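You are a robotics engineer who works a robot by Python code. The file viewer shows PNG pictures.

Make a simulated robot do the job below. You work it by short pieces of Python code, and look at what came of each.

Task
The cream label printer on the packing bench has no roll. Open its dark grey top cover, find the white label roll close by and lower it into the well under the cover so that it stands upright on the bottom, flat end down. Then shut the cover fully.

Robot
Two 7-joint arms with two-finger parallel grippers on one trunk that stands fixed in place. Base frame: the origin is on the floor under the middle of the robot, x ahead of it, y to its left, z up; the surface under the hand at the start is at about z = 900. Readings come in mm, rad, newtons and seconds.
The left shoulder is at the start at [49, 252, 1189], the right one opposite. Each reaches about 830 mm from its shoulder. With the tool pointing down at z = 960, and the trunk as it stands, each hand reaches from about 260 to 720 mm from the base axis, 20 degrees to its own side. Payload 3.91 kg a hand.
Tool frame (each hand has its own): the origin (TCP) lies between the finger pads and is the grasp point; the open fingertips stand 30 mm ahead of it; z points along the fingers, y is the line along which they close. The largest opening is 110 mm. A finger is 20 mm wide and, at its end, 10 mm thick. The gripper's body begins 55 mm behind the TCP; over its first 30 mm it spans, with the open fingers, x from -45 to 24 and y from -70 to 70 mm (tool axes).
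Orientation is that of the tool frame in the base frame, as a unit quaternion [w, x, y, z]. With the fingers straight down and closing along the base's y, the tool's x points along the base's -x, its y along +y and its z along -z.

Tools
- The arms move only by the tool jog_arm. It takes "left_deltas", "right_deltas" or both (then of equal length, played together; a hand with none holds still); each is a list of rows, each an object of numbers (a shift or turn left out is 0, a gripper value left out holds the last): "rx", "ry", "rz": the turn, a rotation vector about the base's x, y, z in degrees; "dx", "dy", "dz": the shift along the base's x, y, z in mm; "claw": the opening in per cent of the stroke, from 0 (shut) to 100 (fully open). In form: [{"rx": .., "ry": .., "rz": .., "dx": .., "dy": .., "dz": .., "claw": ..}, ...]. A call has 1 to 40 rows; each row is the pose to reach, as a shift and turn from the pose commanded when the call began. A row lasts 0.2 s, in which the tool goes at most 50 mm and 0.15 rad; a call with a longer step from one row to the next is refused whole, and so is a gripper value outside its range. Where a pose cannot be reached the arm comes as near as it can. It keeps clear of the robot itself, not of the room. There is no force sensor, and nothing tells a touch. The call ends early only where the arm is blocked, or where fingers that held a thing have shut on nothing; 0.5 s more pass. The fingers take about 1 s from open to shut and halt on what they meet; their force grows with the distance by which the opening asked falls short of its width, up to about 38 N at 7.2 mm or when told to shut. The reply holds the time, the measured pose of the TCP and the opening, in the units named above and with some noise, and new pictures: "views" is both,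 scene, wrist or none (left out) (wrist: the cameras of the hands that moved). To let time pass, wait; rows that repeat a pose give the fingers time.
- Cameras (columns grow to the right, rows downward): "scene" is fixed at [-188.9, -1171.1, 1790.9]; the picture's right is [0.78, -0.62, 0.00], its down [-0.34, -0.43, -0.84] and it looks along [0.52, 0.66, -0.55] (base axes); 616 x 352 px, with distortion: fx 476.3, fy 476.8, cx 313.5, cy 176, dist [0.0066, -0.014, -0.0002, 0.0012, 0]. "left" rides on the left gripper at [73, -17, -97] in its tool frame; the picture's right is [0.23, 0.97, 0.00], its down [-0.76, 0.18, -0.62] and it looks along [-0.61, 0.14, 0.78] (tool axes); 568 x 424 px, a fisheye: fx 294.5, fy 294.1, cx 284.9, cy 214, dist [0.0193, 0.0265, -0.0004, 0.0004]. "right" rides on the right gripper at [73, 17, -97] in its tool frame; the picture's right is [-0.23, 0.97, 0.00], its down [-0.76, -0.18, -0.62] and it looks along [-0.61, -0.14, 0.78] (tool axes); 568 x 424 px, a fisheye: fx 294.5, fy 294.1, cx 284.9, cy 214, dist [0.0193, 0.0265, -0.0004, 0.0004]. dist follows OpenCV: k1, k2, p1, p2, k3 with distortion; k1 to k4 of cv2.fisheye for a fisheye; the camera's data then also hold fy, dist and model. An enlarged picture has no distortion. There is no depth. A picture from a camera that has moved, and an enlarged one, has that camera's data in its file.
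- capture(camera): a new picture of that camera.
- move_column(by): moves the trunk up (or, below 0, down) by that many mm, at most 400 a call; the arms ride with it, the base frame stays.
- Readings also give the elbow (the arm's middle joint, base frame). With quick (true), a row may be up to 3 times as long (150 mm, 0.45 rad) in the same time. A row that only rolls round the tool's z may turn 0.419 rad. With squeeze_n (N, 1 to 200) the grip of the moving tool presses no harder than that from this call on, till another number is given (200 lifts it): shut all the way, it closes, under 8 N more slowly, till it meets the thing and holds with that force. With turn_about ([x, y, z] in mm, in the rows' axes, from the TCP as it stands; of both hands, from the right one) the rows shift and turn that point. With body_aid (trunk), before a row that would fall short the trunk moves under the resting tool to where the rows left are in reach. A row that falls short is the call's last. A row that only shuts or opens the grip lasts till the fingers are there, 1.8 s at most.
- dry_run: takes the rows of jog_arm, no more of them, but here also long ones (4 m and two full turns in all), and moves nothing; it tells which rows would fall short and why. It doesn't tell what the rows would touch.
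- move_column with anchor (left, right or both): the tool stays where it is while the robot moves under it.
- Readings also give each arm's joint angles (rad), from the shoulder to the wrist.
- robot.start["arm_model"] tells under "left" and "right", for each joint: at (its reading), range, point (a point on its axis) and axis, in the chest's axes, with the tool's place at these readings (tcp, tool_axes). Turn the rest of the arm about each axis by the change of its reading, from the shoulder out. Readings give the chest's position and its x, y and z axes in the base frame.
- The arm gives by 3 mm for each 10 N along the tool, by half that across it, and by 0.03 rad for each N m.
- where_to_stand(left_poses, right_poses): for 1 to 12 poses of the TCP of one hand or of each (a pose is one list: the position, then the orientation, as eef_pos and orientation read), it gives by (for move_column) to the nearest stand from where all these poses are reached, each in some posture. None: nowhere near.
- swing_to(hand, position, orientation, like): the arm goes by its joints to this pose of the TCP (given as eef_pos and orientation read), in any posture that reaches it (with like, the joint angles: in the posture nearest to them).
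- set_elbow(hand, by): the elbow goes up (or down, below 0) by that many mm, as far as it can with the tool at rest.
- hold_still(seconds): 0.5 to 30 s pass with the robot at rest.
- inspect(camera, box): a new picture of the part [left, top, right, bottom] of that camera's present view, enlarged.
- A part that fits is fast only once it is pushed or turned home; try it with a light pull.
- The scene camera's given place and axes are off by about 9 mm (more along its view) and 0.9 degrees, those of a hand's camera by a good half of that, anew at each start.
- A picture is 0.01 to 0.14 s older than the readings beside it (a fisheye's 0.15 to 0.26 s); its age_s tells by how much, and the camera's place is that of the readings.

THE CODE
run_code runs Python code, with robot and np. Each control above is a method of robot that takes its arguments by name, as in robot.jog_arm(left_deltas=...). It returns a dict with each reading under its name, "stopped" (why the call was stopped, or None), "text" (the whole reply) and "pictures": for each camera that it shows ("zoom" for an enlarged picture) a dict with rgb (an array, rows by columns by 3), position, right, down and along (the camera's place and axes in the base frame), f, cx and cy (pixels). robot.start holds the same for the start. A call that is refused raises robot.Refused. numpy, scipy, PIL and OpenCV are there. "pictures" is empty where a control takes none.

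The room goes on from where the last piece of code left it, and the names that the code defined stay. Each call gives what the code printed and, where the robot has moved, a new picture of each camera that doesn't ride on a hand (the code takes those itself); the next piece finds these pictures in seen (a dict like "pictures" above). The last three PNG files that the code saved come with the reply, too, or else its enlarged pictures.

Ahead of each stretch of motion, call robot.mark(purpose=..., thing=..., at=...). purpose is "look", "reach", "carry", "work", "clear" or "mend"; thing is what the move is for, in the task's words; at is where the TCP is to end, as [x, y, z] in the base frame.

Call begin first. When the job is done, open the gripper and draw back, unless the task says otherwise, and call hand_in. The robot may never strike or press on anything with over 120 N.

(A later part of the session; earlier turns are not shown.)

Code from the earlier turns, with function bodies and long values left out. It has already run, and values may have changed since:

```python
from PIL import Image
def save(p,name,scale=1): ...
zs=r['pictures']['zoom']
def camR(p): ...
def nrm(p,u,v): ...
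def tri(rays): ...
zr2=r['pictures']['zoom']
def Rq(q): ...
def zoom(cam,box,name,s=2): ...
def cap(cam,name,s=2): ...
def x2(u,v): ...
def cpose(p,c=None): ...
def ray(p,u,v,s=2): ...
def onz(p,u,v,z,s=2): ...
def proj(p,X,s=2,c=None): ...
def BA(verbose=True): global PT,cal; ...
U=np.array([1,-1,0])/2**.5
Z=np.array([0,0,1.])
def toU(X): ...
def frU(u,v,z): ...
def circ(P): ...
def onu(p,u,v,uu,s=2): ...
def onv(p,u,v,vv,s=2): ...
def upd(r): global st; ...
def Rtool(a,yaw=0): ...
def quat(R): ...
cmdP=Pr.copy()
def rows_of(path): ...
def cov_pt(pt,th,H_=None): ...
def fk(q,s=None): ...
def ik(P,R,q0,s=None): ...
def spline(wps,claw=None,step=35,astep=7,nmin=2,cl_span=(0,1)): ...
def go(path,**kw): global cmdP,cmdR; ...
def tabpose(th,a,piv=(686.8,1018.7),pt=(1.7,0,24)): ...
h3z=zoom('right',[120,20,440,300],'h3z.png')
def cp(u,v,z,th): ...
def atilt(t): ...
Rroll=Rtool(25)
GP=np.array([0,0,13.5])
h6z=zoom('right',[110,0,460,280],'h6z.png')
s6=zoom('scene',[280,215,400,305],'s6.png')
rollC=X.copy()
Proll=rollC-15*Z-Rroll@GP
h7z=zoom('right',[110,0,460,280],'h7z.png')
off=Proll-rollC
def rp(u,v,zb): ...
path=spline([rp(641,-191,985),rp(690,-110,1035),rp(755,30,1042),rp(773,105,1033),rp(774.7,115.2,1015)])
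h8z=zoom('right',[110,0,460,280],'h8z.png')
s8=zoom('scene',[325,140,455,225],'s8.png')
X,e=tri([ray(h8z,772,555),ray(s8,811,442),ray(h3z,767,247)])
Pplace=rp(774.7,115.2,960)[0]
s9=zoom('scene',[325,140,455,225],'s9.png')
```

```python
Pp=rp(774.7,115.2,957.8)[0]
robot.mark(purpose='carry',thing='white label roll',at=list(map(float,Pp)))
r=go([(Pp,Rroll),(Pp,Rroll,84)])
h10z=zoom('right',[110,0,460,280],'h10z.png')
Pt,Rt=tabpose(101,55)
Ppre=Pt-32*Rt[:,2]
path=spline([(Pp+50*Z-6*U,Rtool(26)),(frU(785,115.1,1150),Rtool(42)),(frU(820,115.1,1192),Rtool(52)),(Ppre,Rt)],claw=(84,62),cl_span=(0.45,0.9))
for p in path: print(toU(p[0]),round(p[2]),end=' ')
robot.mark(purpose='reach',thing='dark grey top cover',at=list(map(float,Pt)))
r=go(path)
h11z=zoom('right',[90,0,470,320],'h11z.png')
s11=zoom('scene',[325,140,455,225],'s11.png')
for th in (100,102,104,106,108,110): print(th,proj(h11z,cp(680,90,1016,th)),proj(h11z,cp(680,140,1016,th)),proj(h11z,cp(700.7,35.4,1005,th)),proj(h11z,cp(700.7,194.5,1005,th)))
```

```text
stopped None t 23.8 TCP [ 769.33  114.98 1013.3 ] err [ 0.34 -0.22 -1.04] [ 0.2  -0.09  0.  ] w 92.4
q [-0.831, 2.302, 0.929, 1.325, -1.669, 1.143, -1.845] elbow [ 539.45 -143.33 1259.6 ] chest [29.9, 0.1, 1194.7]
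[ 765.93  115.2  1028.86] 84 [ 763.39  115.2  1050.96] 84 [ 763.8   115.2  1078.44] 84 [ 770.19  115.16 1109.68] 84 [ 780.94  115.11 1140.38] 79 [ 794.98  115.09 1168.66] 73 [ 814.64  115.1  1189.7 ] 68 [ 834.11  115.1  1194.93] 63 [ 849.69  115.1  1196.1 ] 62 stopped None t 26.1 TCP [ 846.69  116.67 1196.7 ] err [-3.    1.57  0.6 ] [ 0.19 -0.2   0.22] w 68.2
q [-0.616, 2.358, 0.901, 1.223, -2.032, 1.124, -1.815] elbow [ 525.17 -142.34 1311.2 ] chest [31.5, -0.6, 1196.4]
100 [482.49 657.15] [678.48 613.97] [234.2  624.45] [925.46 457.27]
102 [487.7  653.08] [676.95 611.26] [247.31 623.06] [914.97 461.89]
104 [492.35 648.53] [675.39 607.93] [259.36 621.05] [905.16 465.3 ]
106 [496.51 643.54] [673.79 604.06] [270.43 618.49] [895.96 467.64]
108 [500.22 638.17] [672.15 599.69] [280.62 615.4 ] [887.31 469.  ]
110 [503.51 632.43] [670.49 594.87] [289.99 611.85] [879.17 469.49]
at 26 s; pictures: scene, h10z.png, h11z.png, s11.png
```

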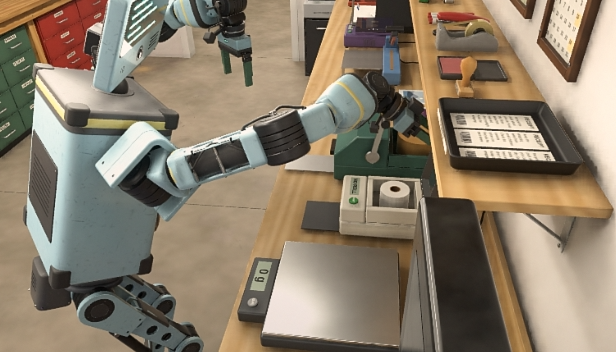

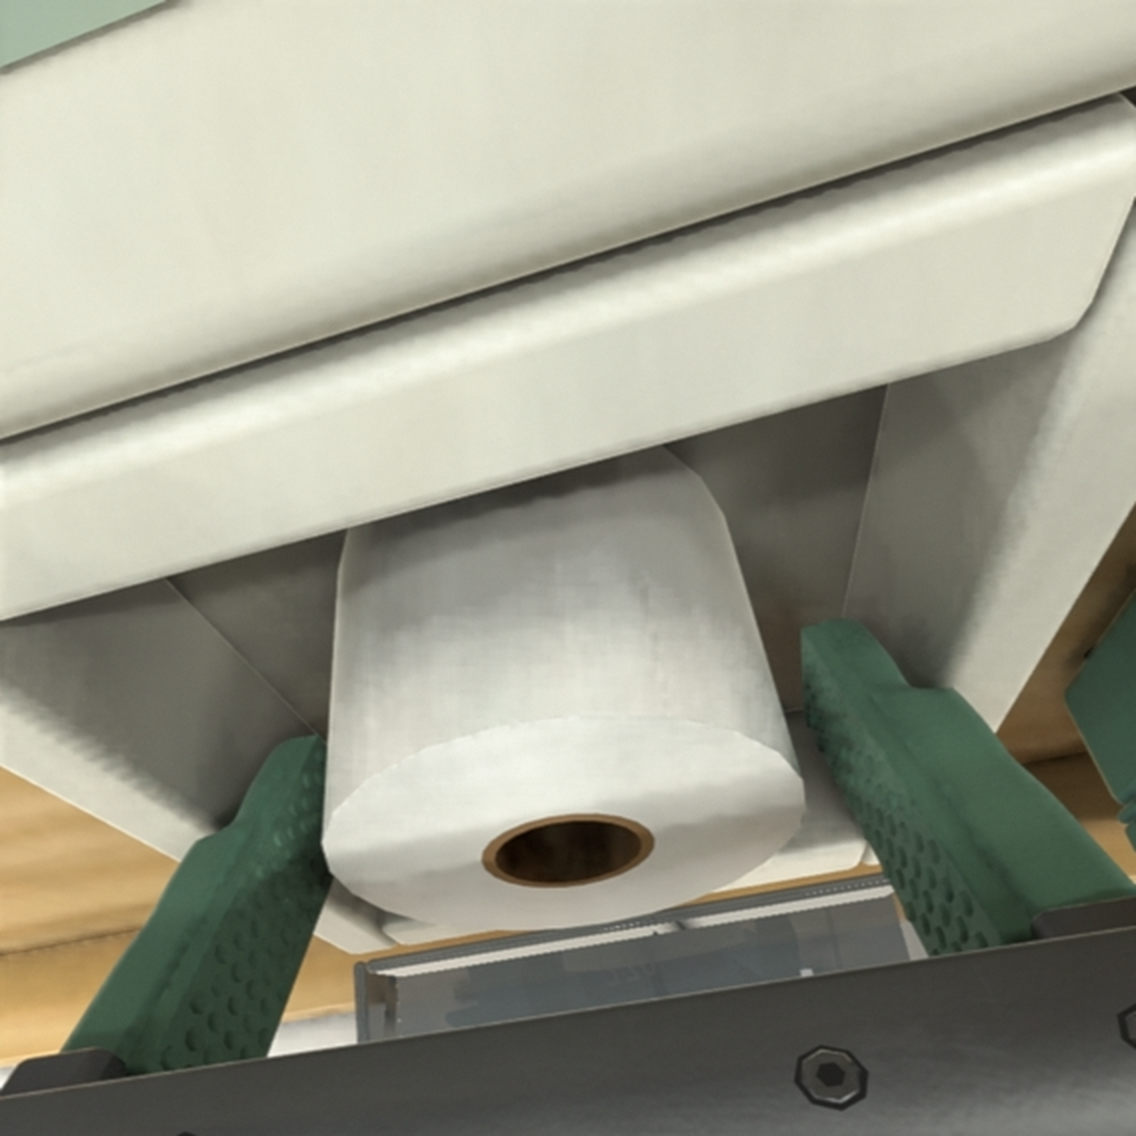

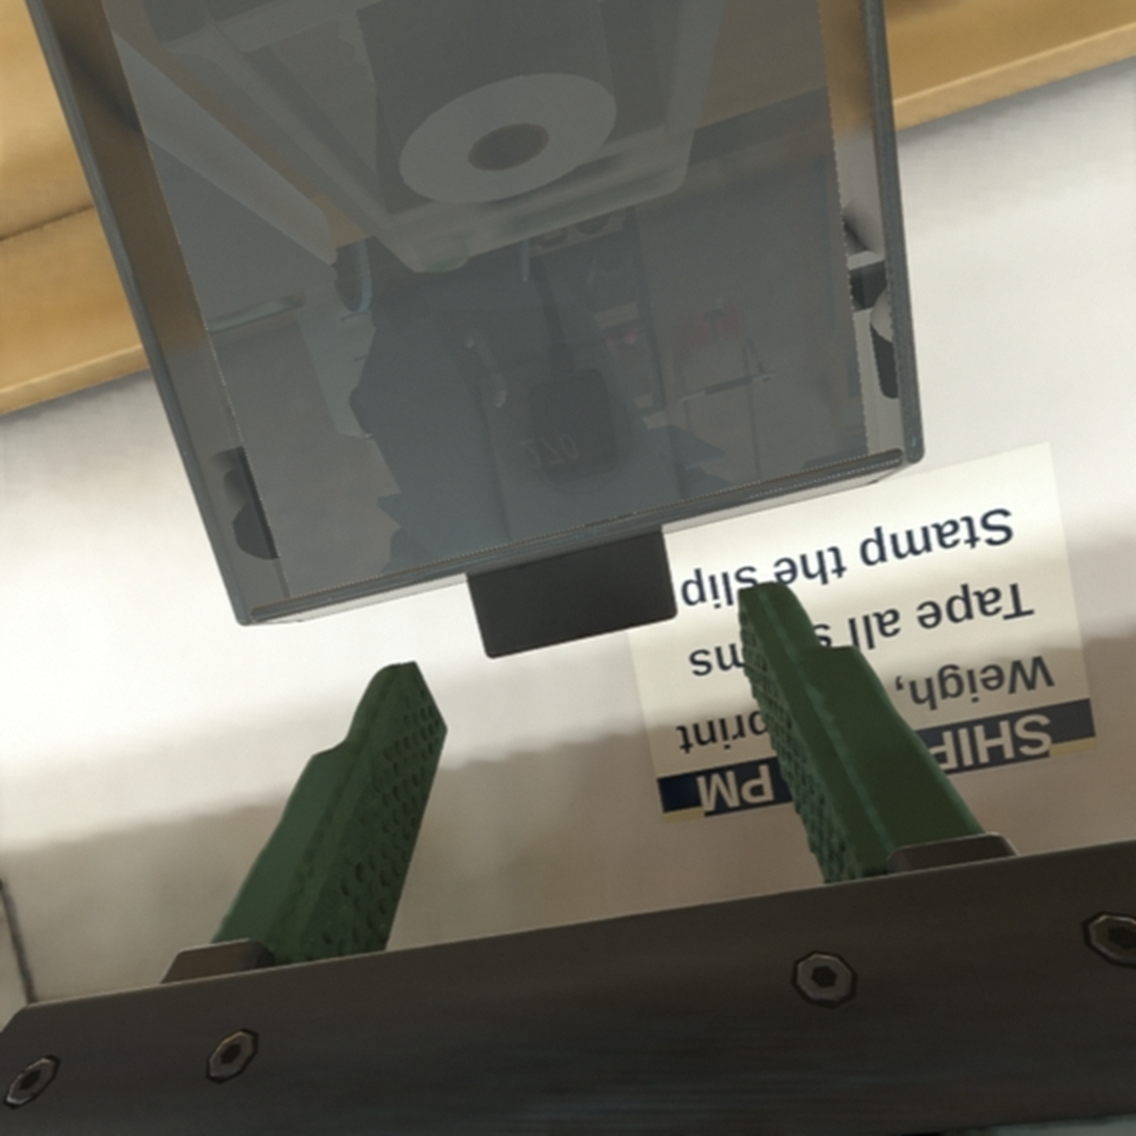

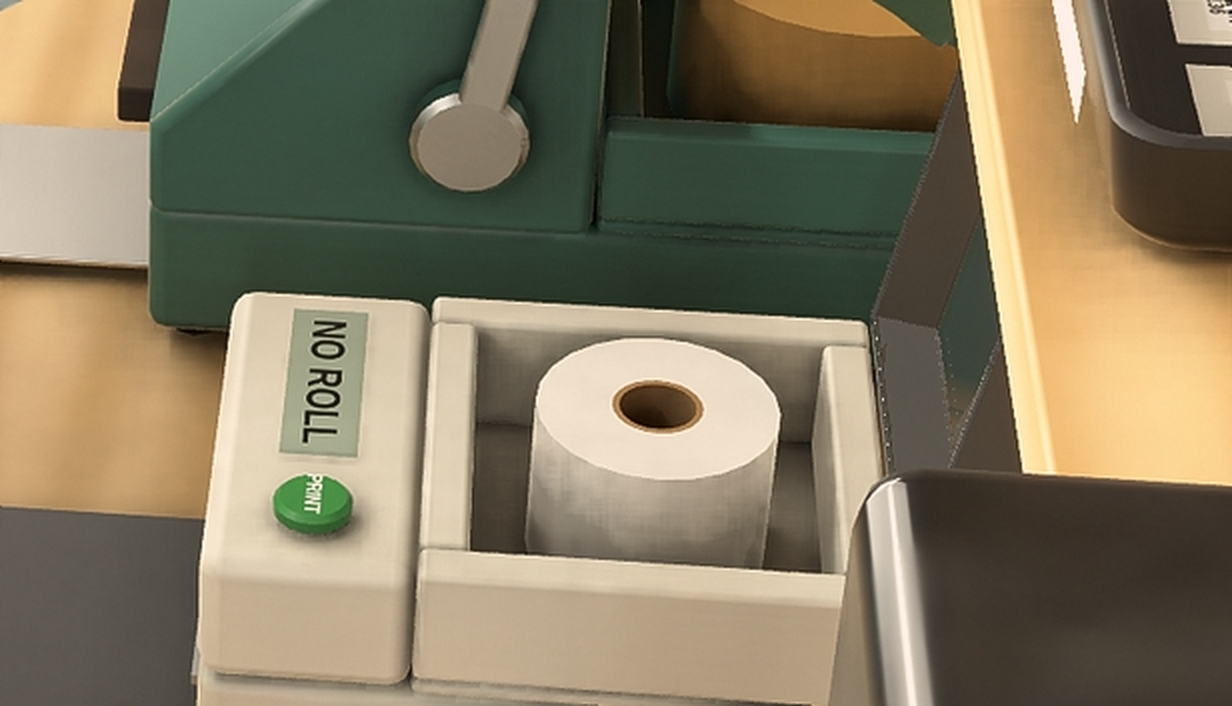

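```python
Pt,Rt=tabpose(100.5,55)
robot.mark(purpose='reach',thing='dark grey top cover',at=list(map(float,Pt)))
r=go(spline([(Pt,Rt)],step=18))
r=go([(Pt,Rt,0)],squeeze_n=10)
assert 47<r['right_gripper_width']<52
h12z=zoom('right',[120,20,440,300],'h12z.png')
robot.mark(purpose='work',thing='dark grey top cover',at=list(map(float,tabpose(-0.4,60)[0])))
r=go([tabpose(t,60-t*5/100.5) for t in (98,93,87,80,72,64,56,48,40,32,25,18,12,7,3.5,1,-0.4)])
h13z=zoom('right',[150,50,410,270],'h13z.png')
s13=zoom('scene',[320,150,430,215],'s13.png')
```

```text
stopped None t 27.0 TCP [ 874.05  115.05 1178.1 ] err [-0.47 -0.05 -0.03] [ 0.07 -0.21  0.13] w 68.2
q [-0.684, 2.391, 0.895, 1.1, -2.011, 1.045, -1.857] elbow [ 529.55 -126.5  1299.7 ] chest [31.6, -0.6, 1196.4]
stopped None t 28.7 TCP [ 874.13  115.12 1179.2 ] err [-0.4   0.02  1.07] [ 0.07 -0.1  -0.03] w 50.0
q [-0.684, 2.391, 0.894, 1.1, -2.009, 1.045, -1.855] elbow [ 529.55 -126.5  1299.7 ] chest [31.1, -0.8, 1196.4]
stopped None t 32.4 TCP [ 665.25  115.26 1031.6 ] err [-1.52  0.16  0.57] [-0.02  0.02 -0.09] w 50.0
q [-0.747, 2.299, 0.78, 2.014, -2.47, 1.503, -1.012] elbow [ 535.42 -153.44 1274.8 ] chest [29.2, 0.1, 1196.4]
at 32 s; pictures: scene, h12z.png, h13z.png, s13.png
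```

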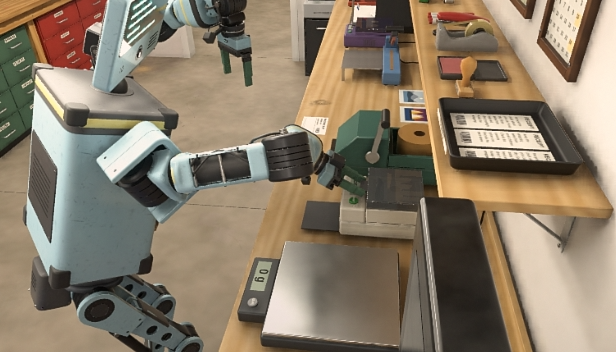

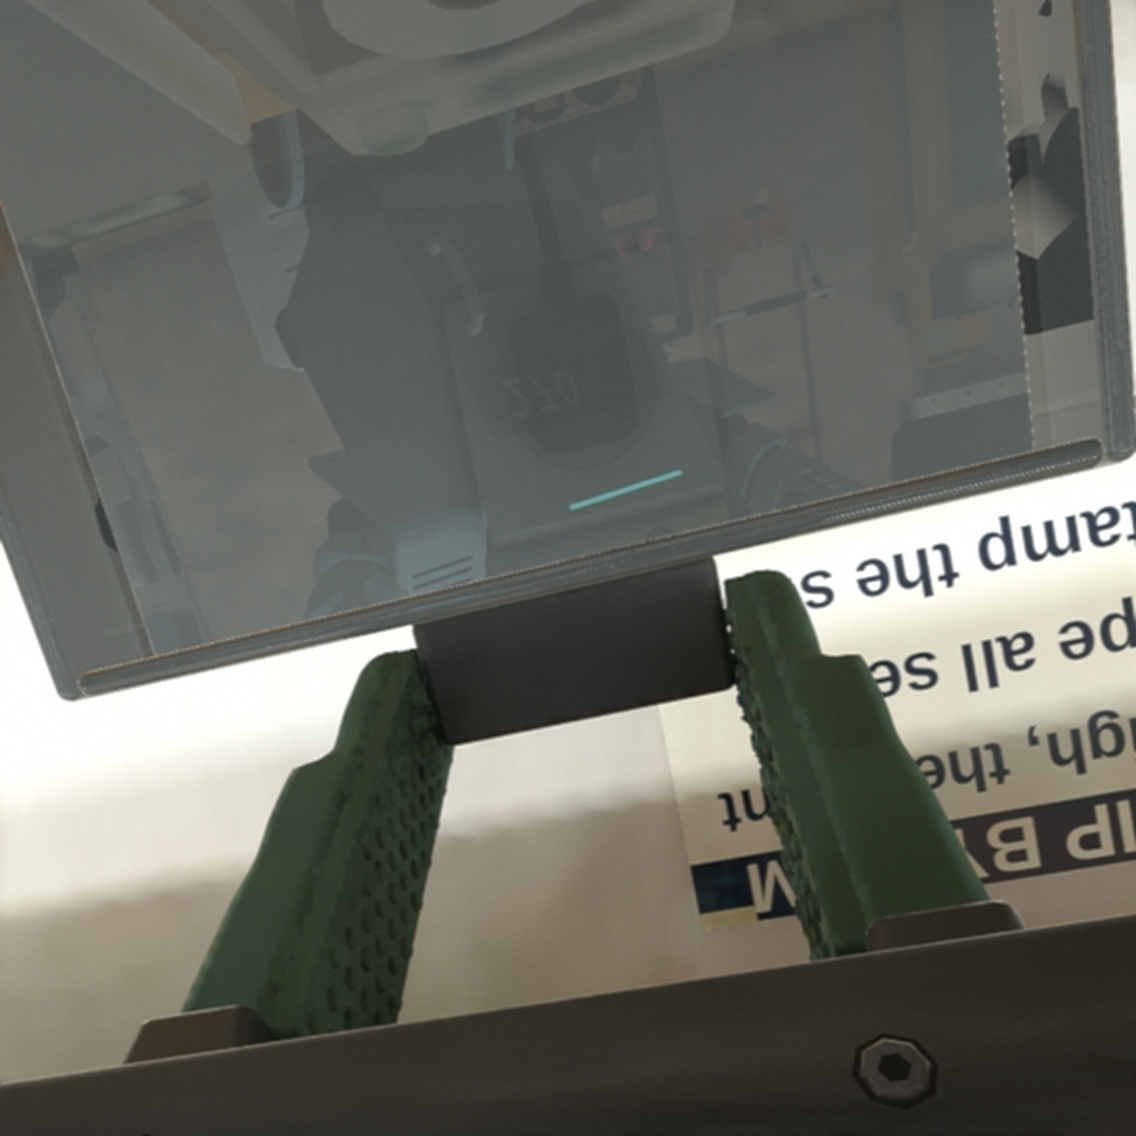

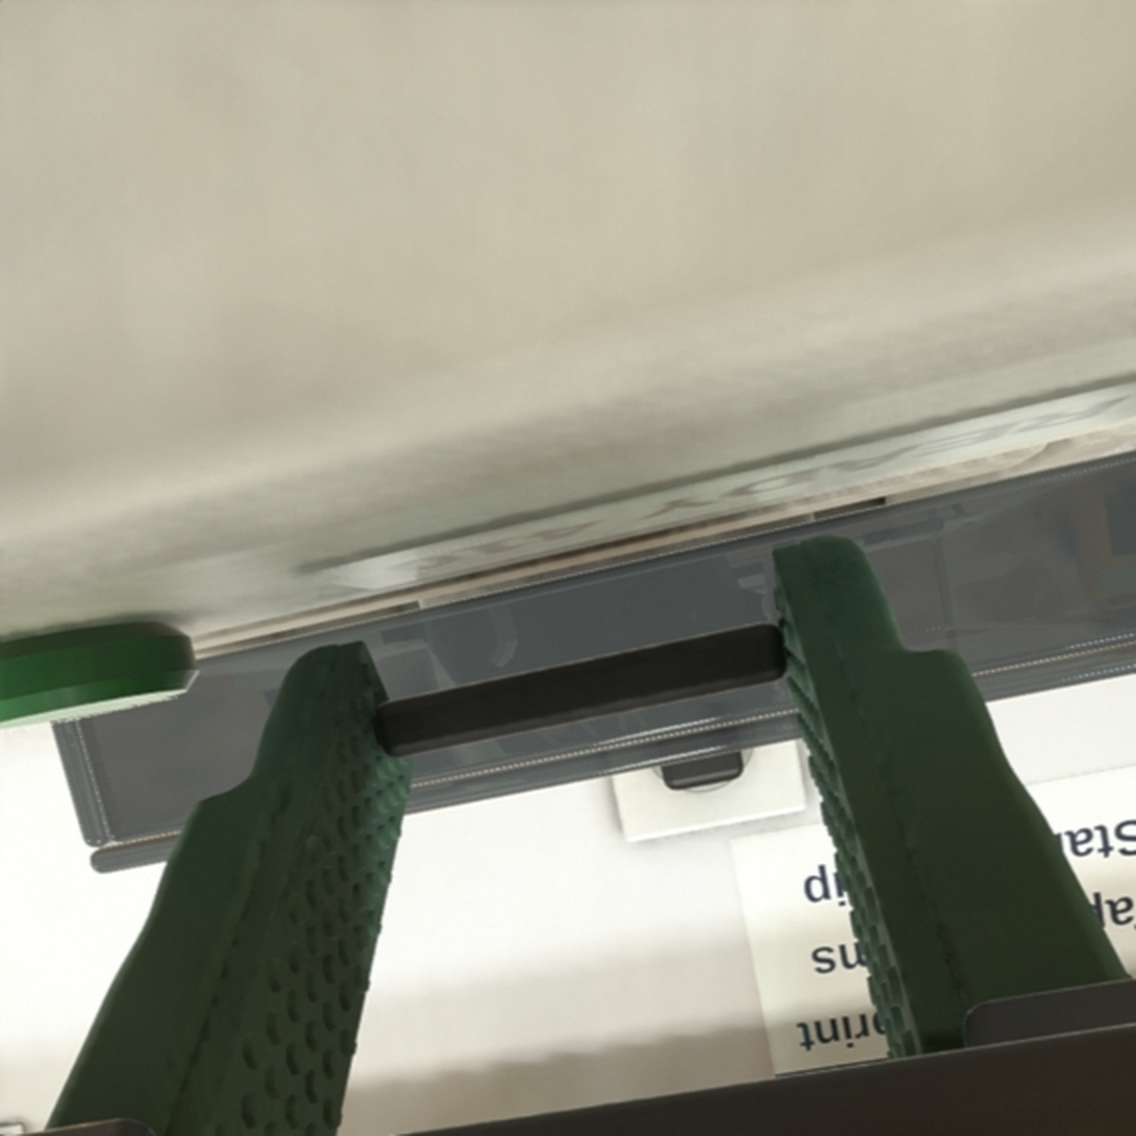

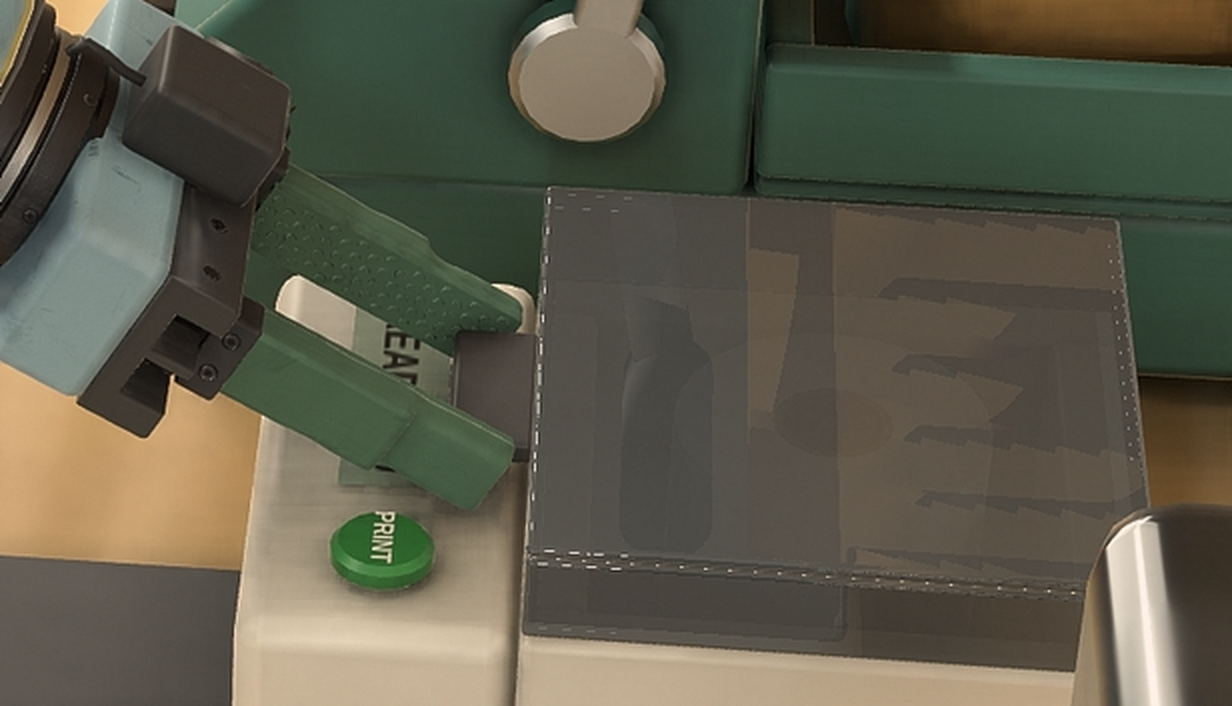

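```python
Ph,Rh=tabpose(-1.0,60)
robot.mark(purpose='work',thing='dark grey top cover',at=list(map(float,Ph)))
r=go([(Ph,Rh),(Ph,Rh,52)])
Pe=frU(560,115,1140)
robot.mark(purpose='clear',thing='dark grey top cover',at=list(map(float,Pe)))
r=go(spline([(Pe,Rh)],claw=(52,100),cl_span=(0.35,1)))
s14=zoom('scene',[332,160,440,222],'s14.png')
h14z=zoom('right',[150,0,410,200],'h14z.png')
Image.fromarray(np.vstack([zs['rgb'],s14['rgb']])).resize((924,1059),Image.LANCZOS).save('cmp.png')
for k in ('cTFL','cTFR','cBFR'): print(k,proj(h14z,PT[k]))
```

```text
stopped None t 33.3 TCP [ 664.68  115.54 1028.5 ] err [-1.97  0.44 -0.82] [ 0.06 -0.04 -0.04] w 56.6
q [-0.752, 2.3, 0.778, 2.012, -2.473, 1.501, -1.007] elbow [ 533.94 -150.97 1276.9 ] chest [29.3, 0.3, 1196.4]
stopped None t 35.0 TCP [ 558.9   114.98 1140.4 ] err [-1.1  -0.02  0.4 ] [ 0.04 -0.37 -0.25] w 110.1
q [-0.501, 2.361, 0.942, 2.293, -2.142, 1.785, -0.974] elbow [ 511.87 -153.09 1339.2 ] chest [30.4, -0.5, 1195.3]
cTFL [896.59 429.4 ]
cTFR [252.61 607.4 ]
cBFR [226.18 501.56]
at 35 s; pictures: scene, s14.png, h14z.png, cmp.png
```

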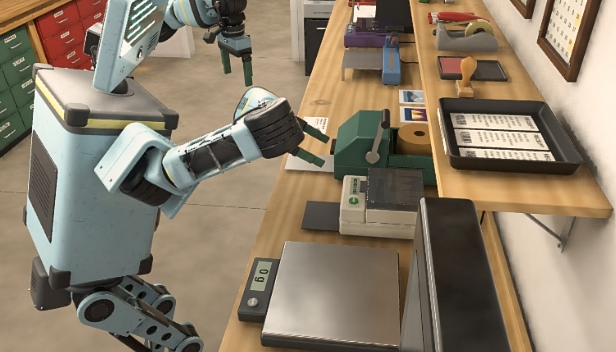

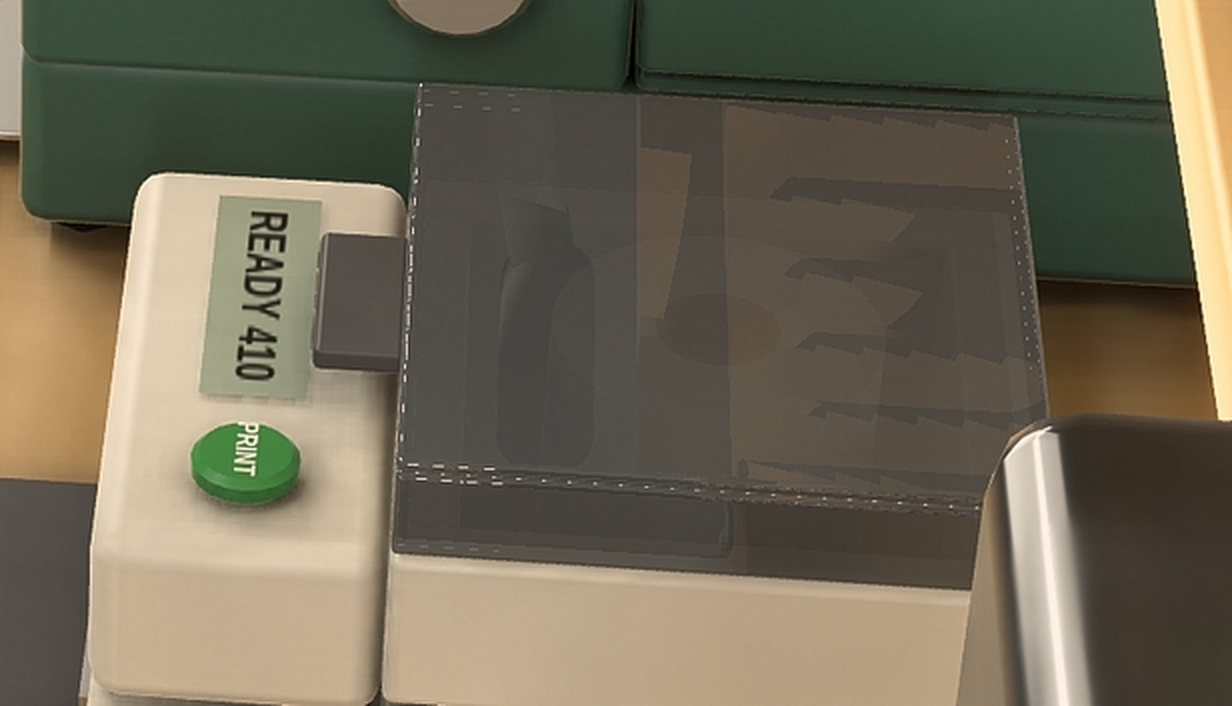

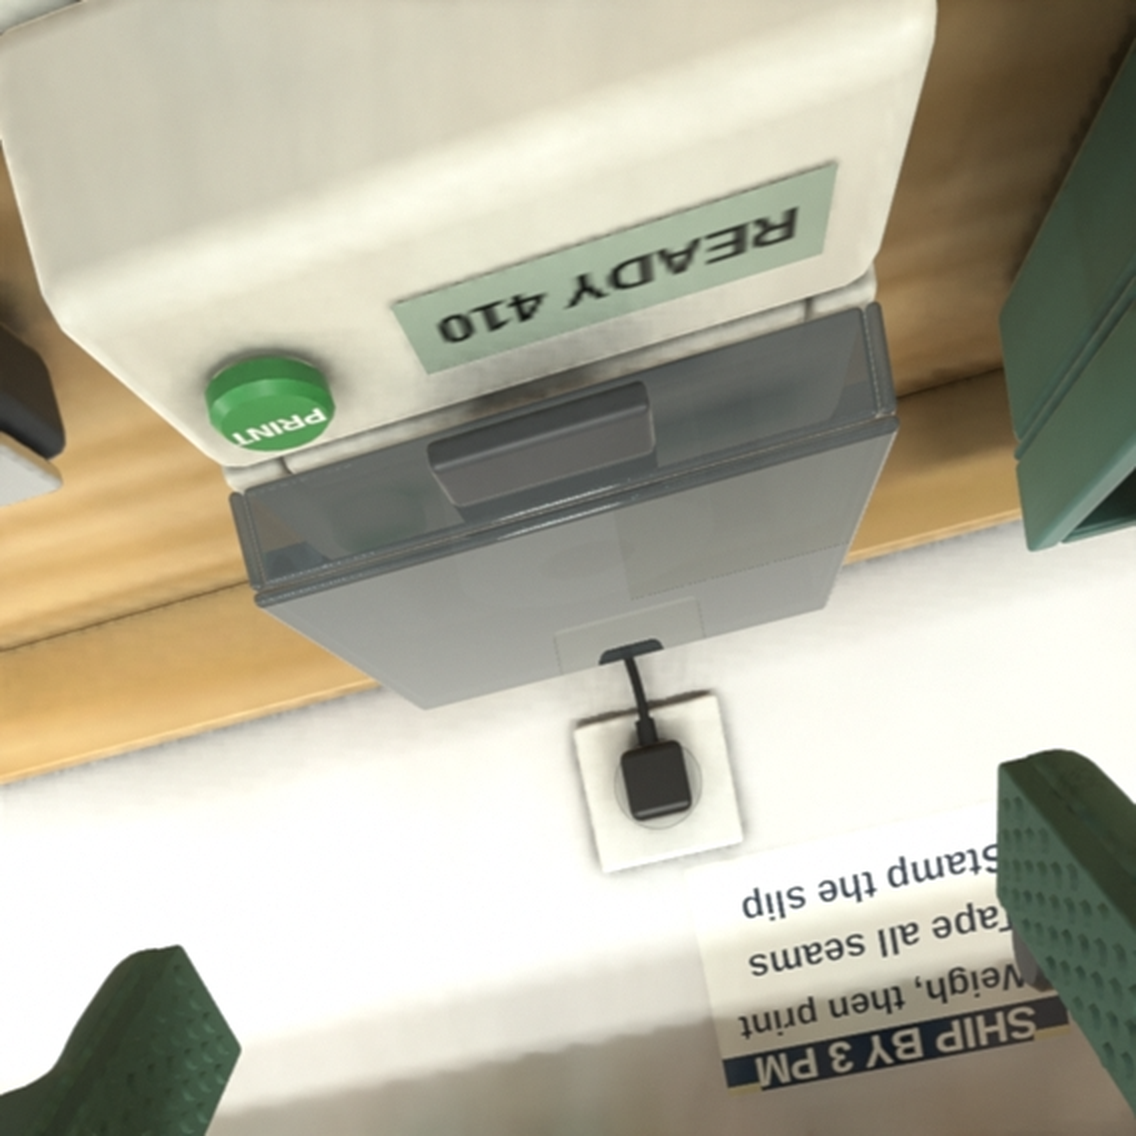

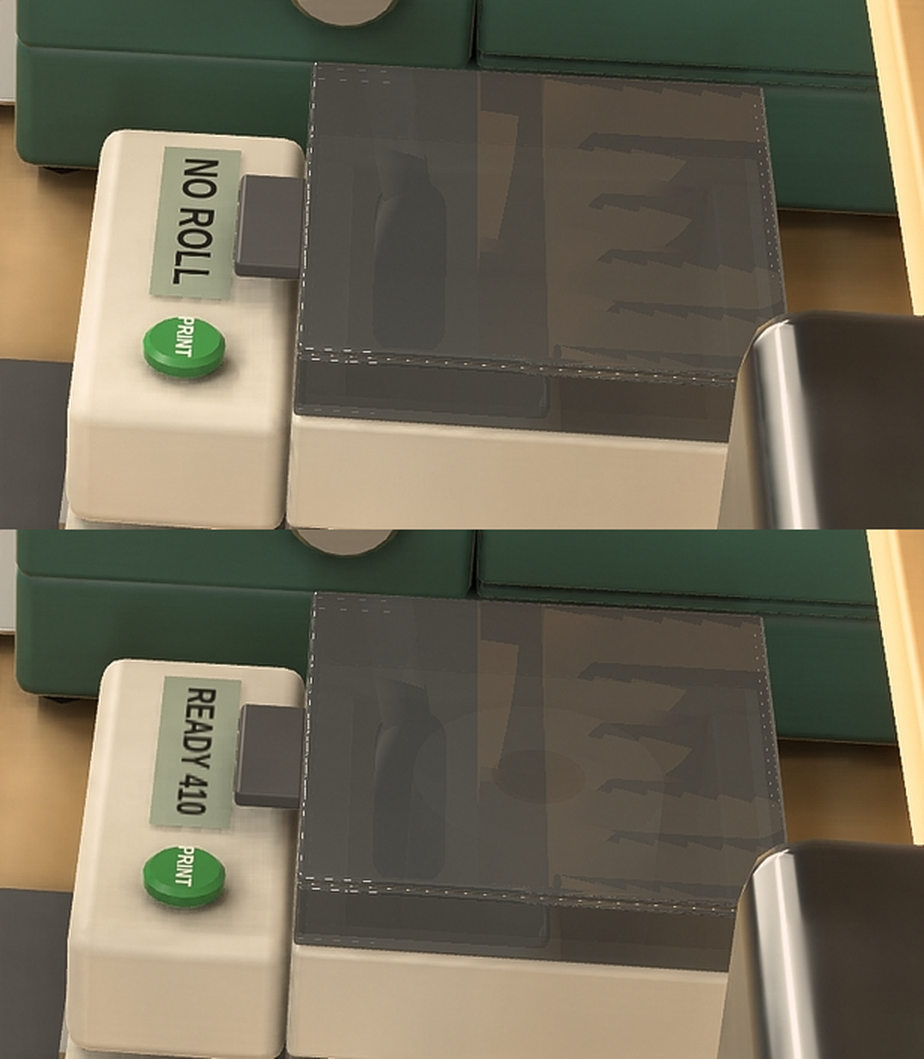

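Request:
hand_in()

```text
Handed in.
```

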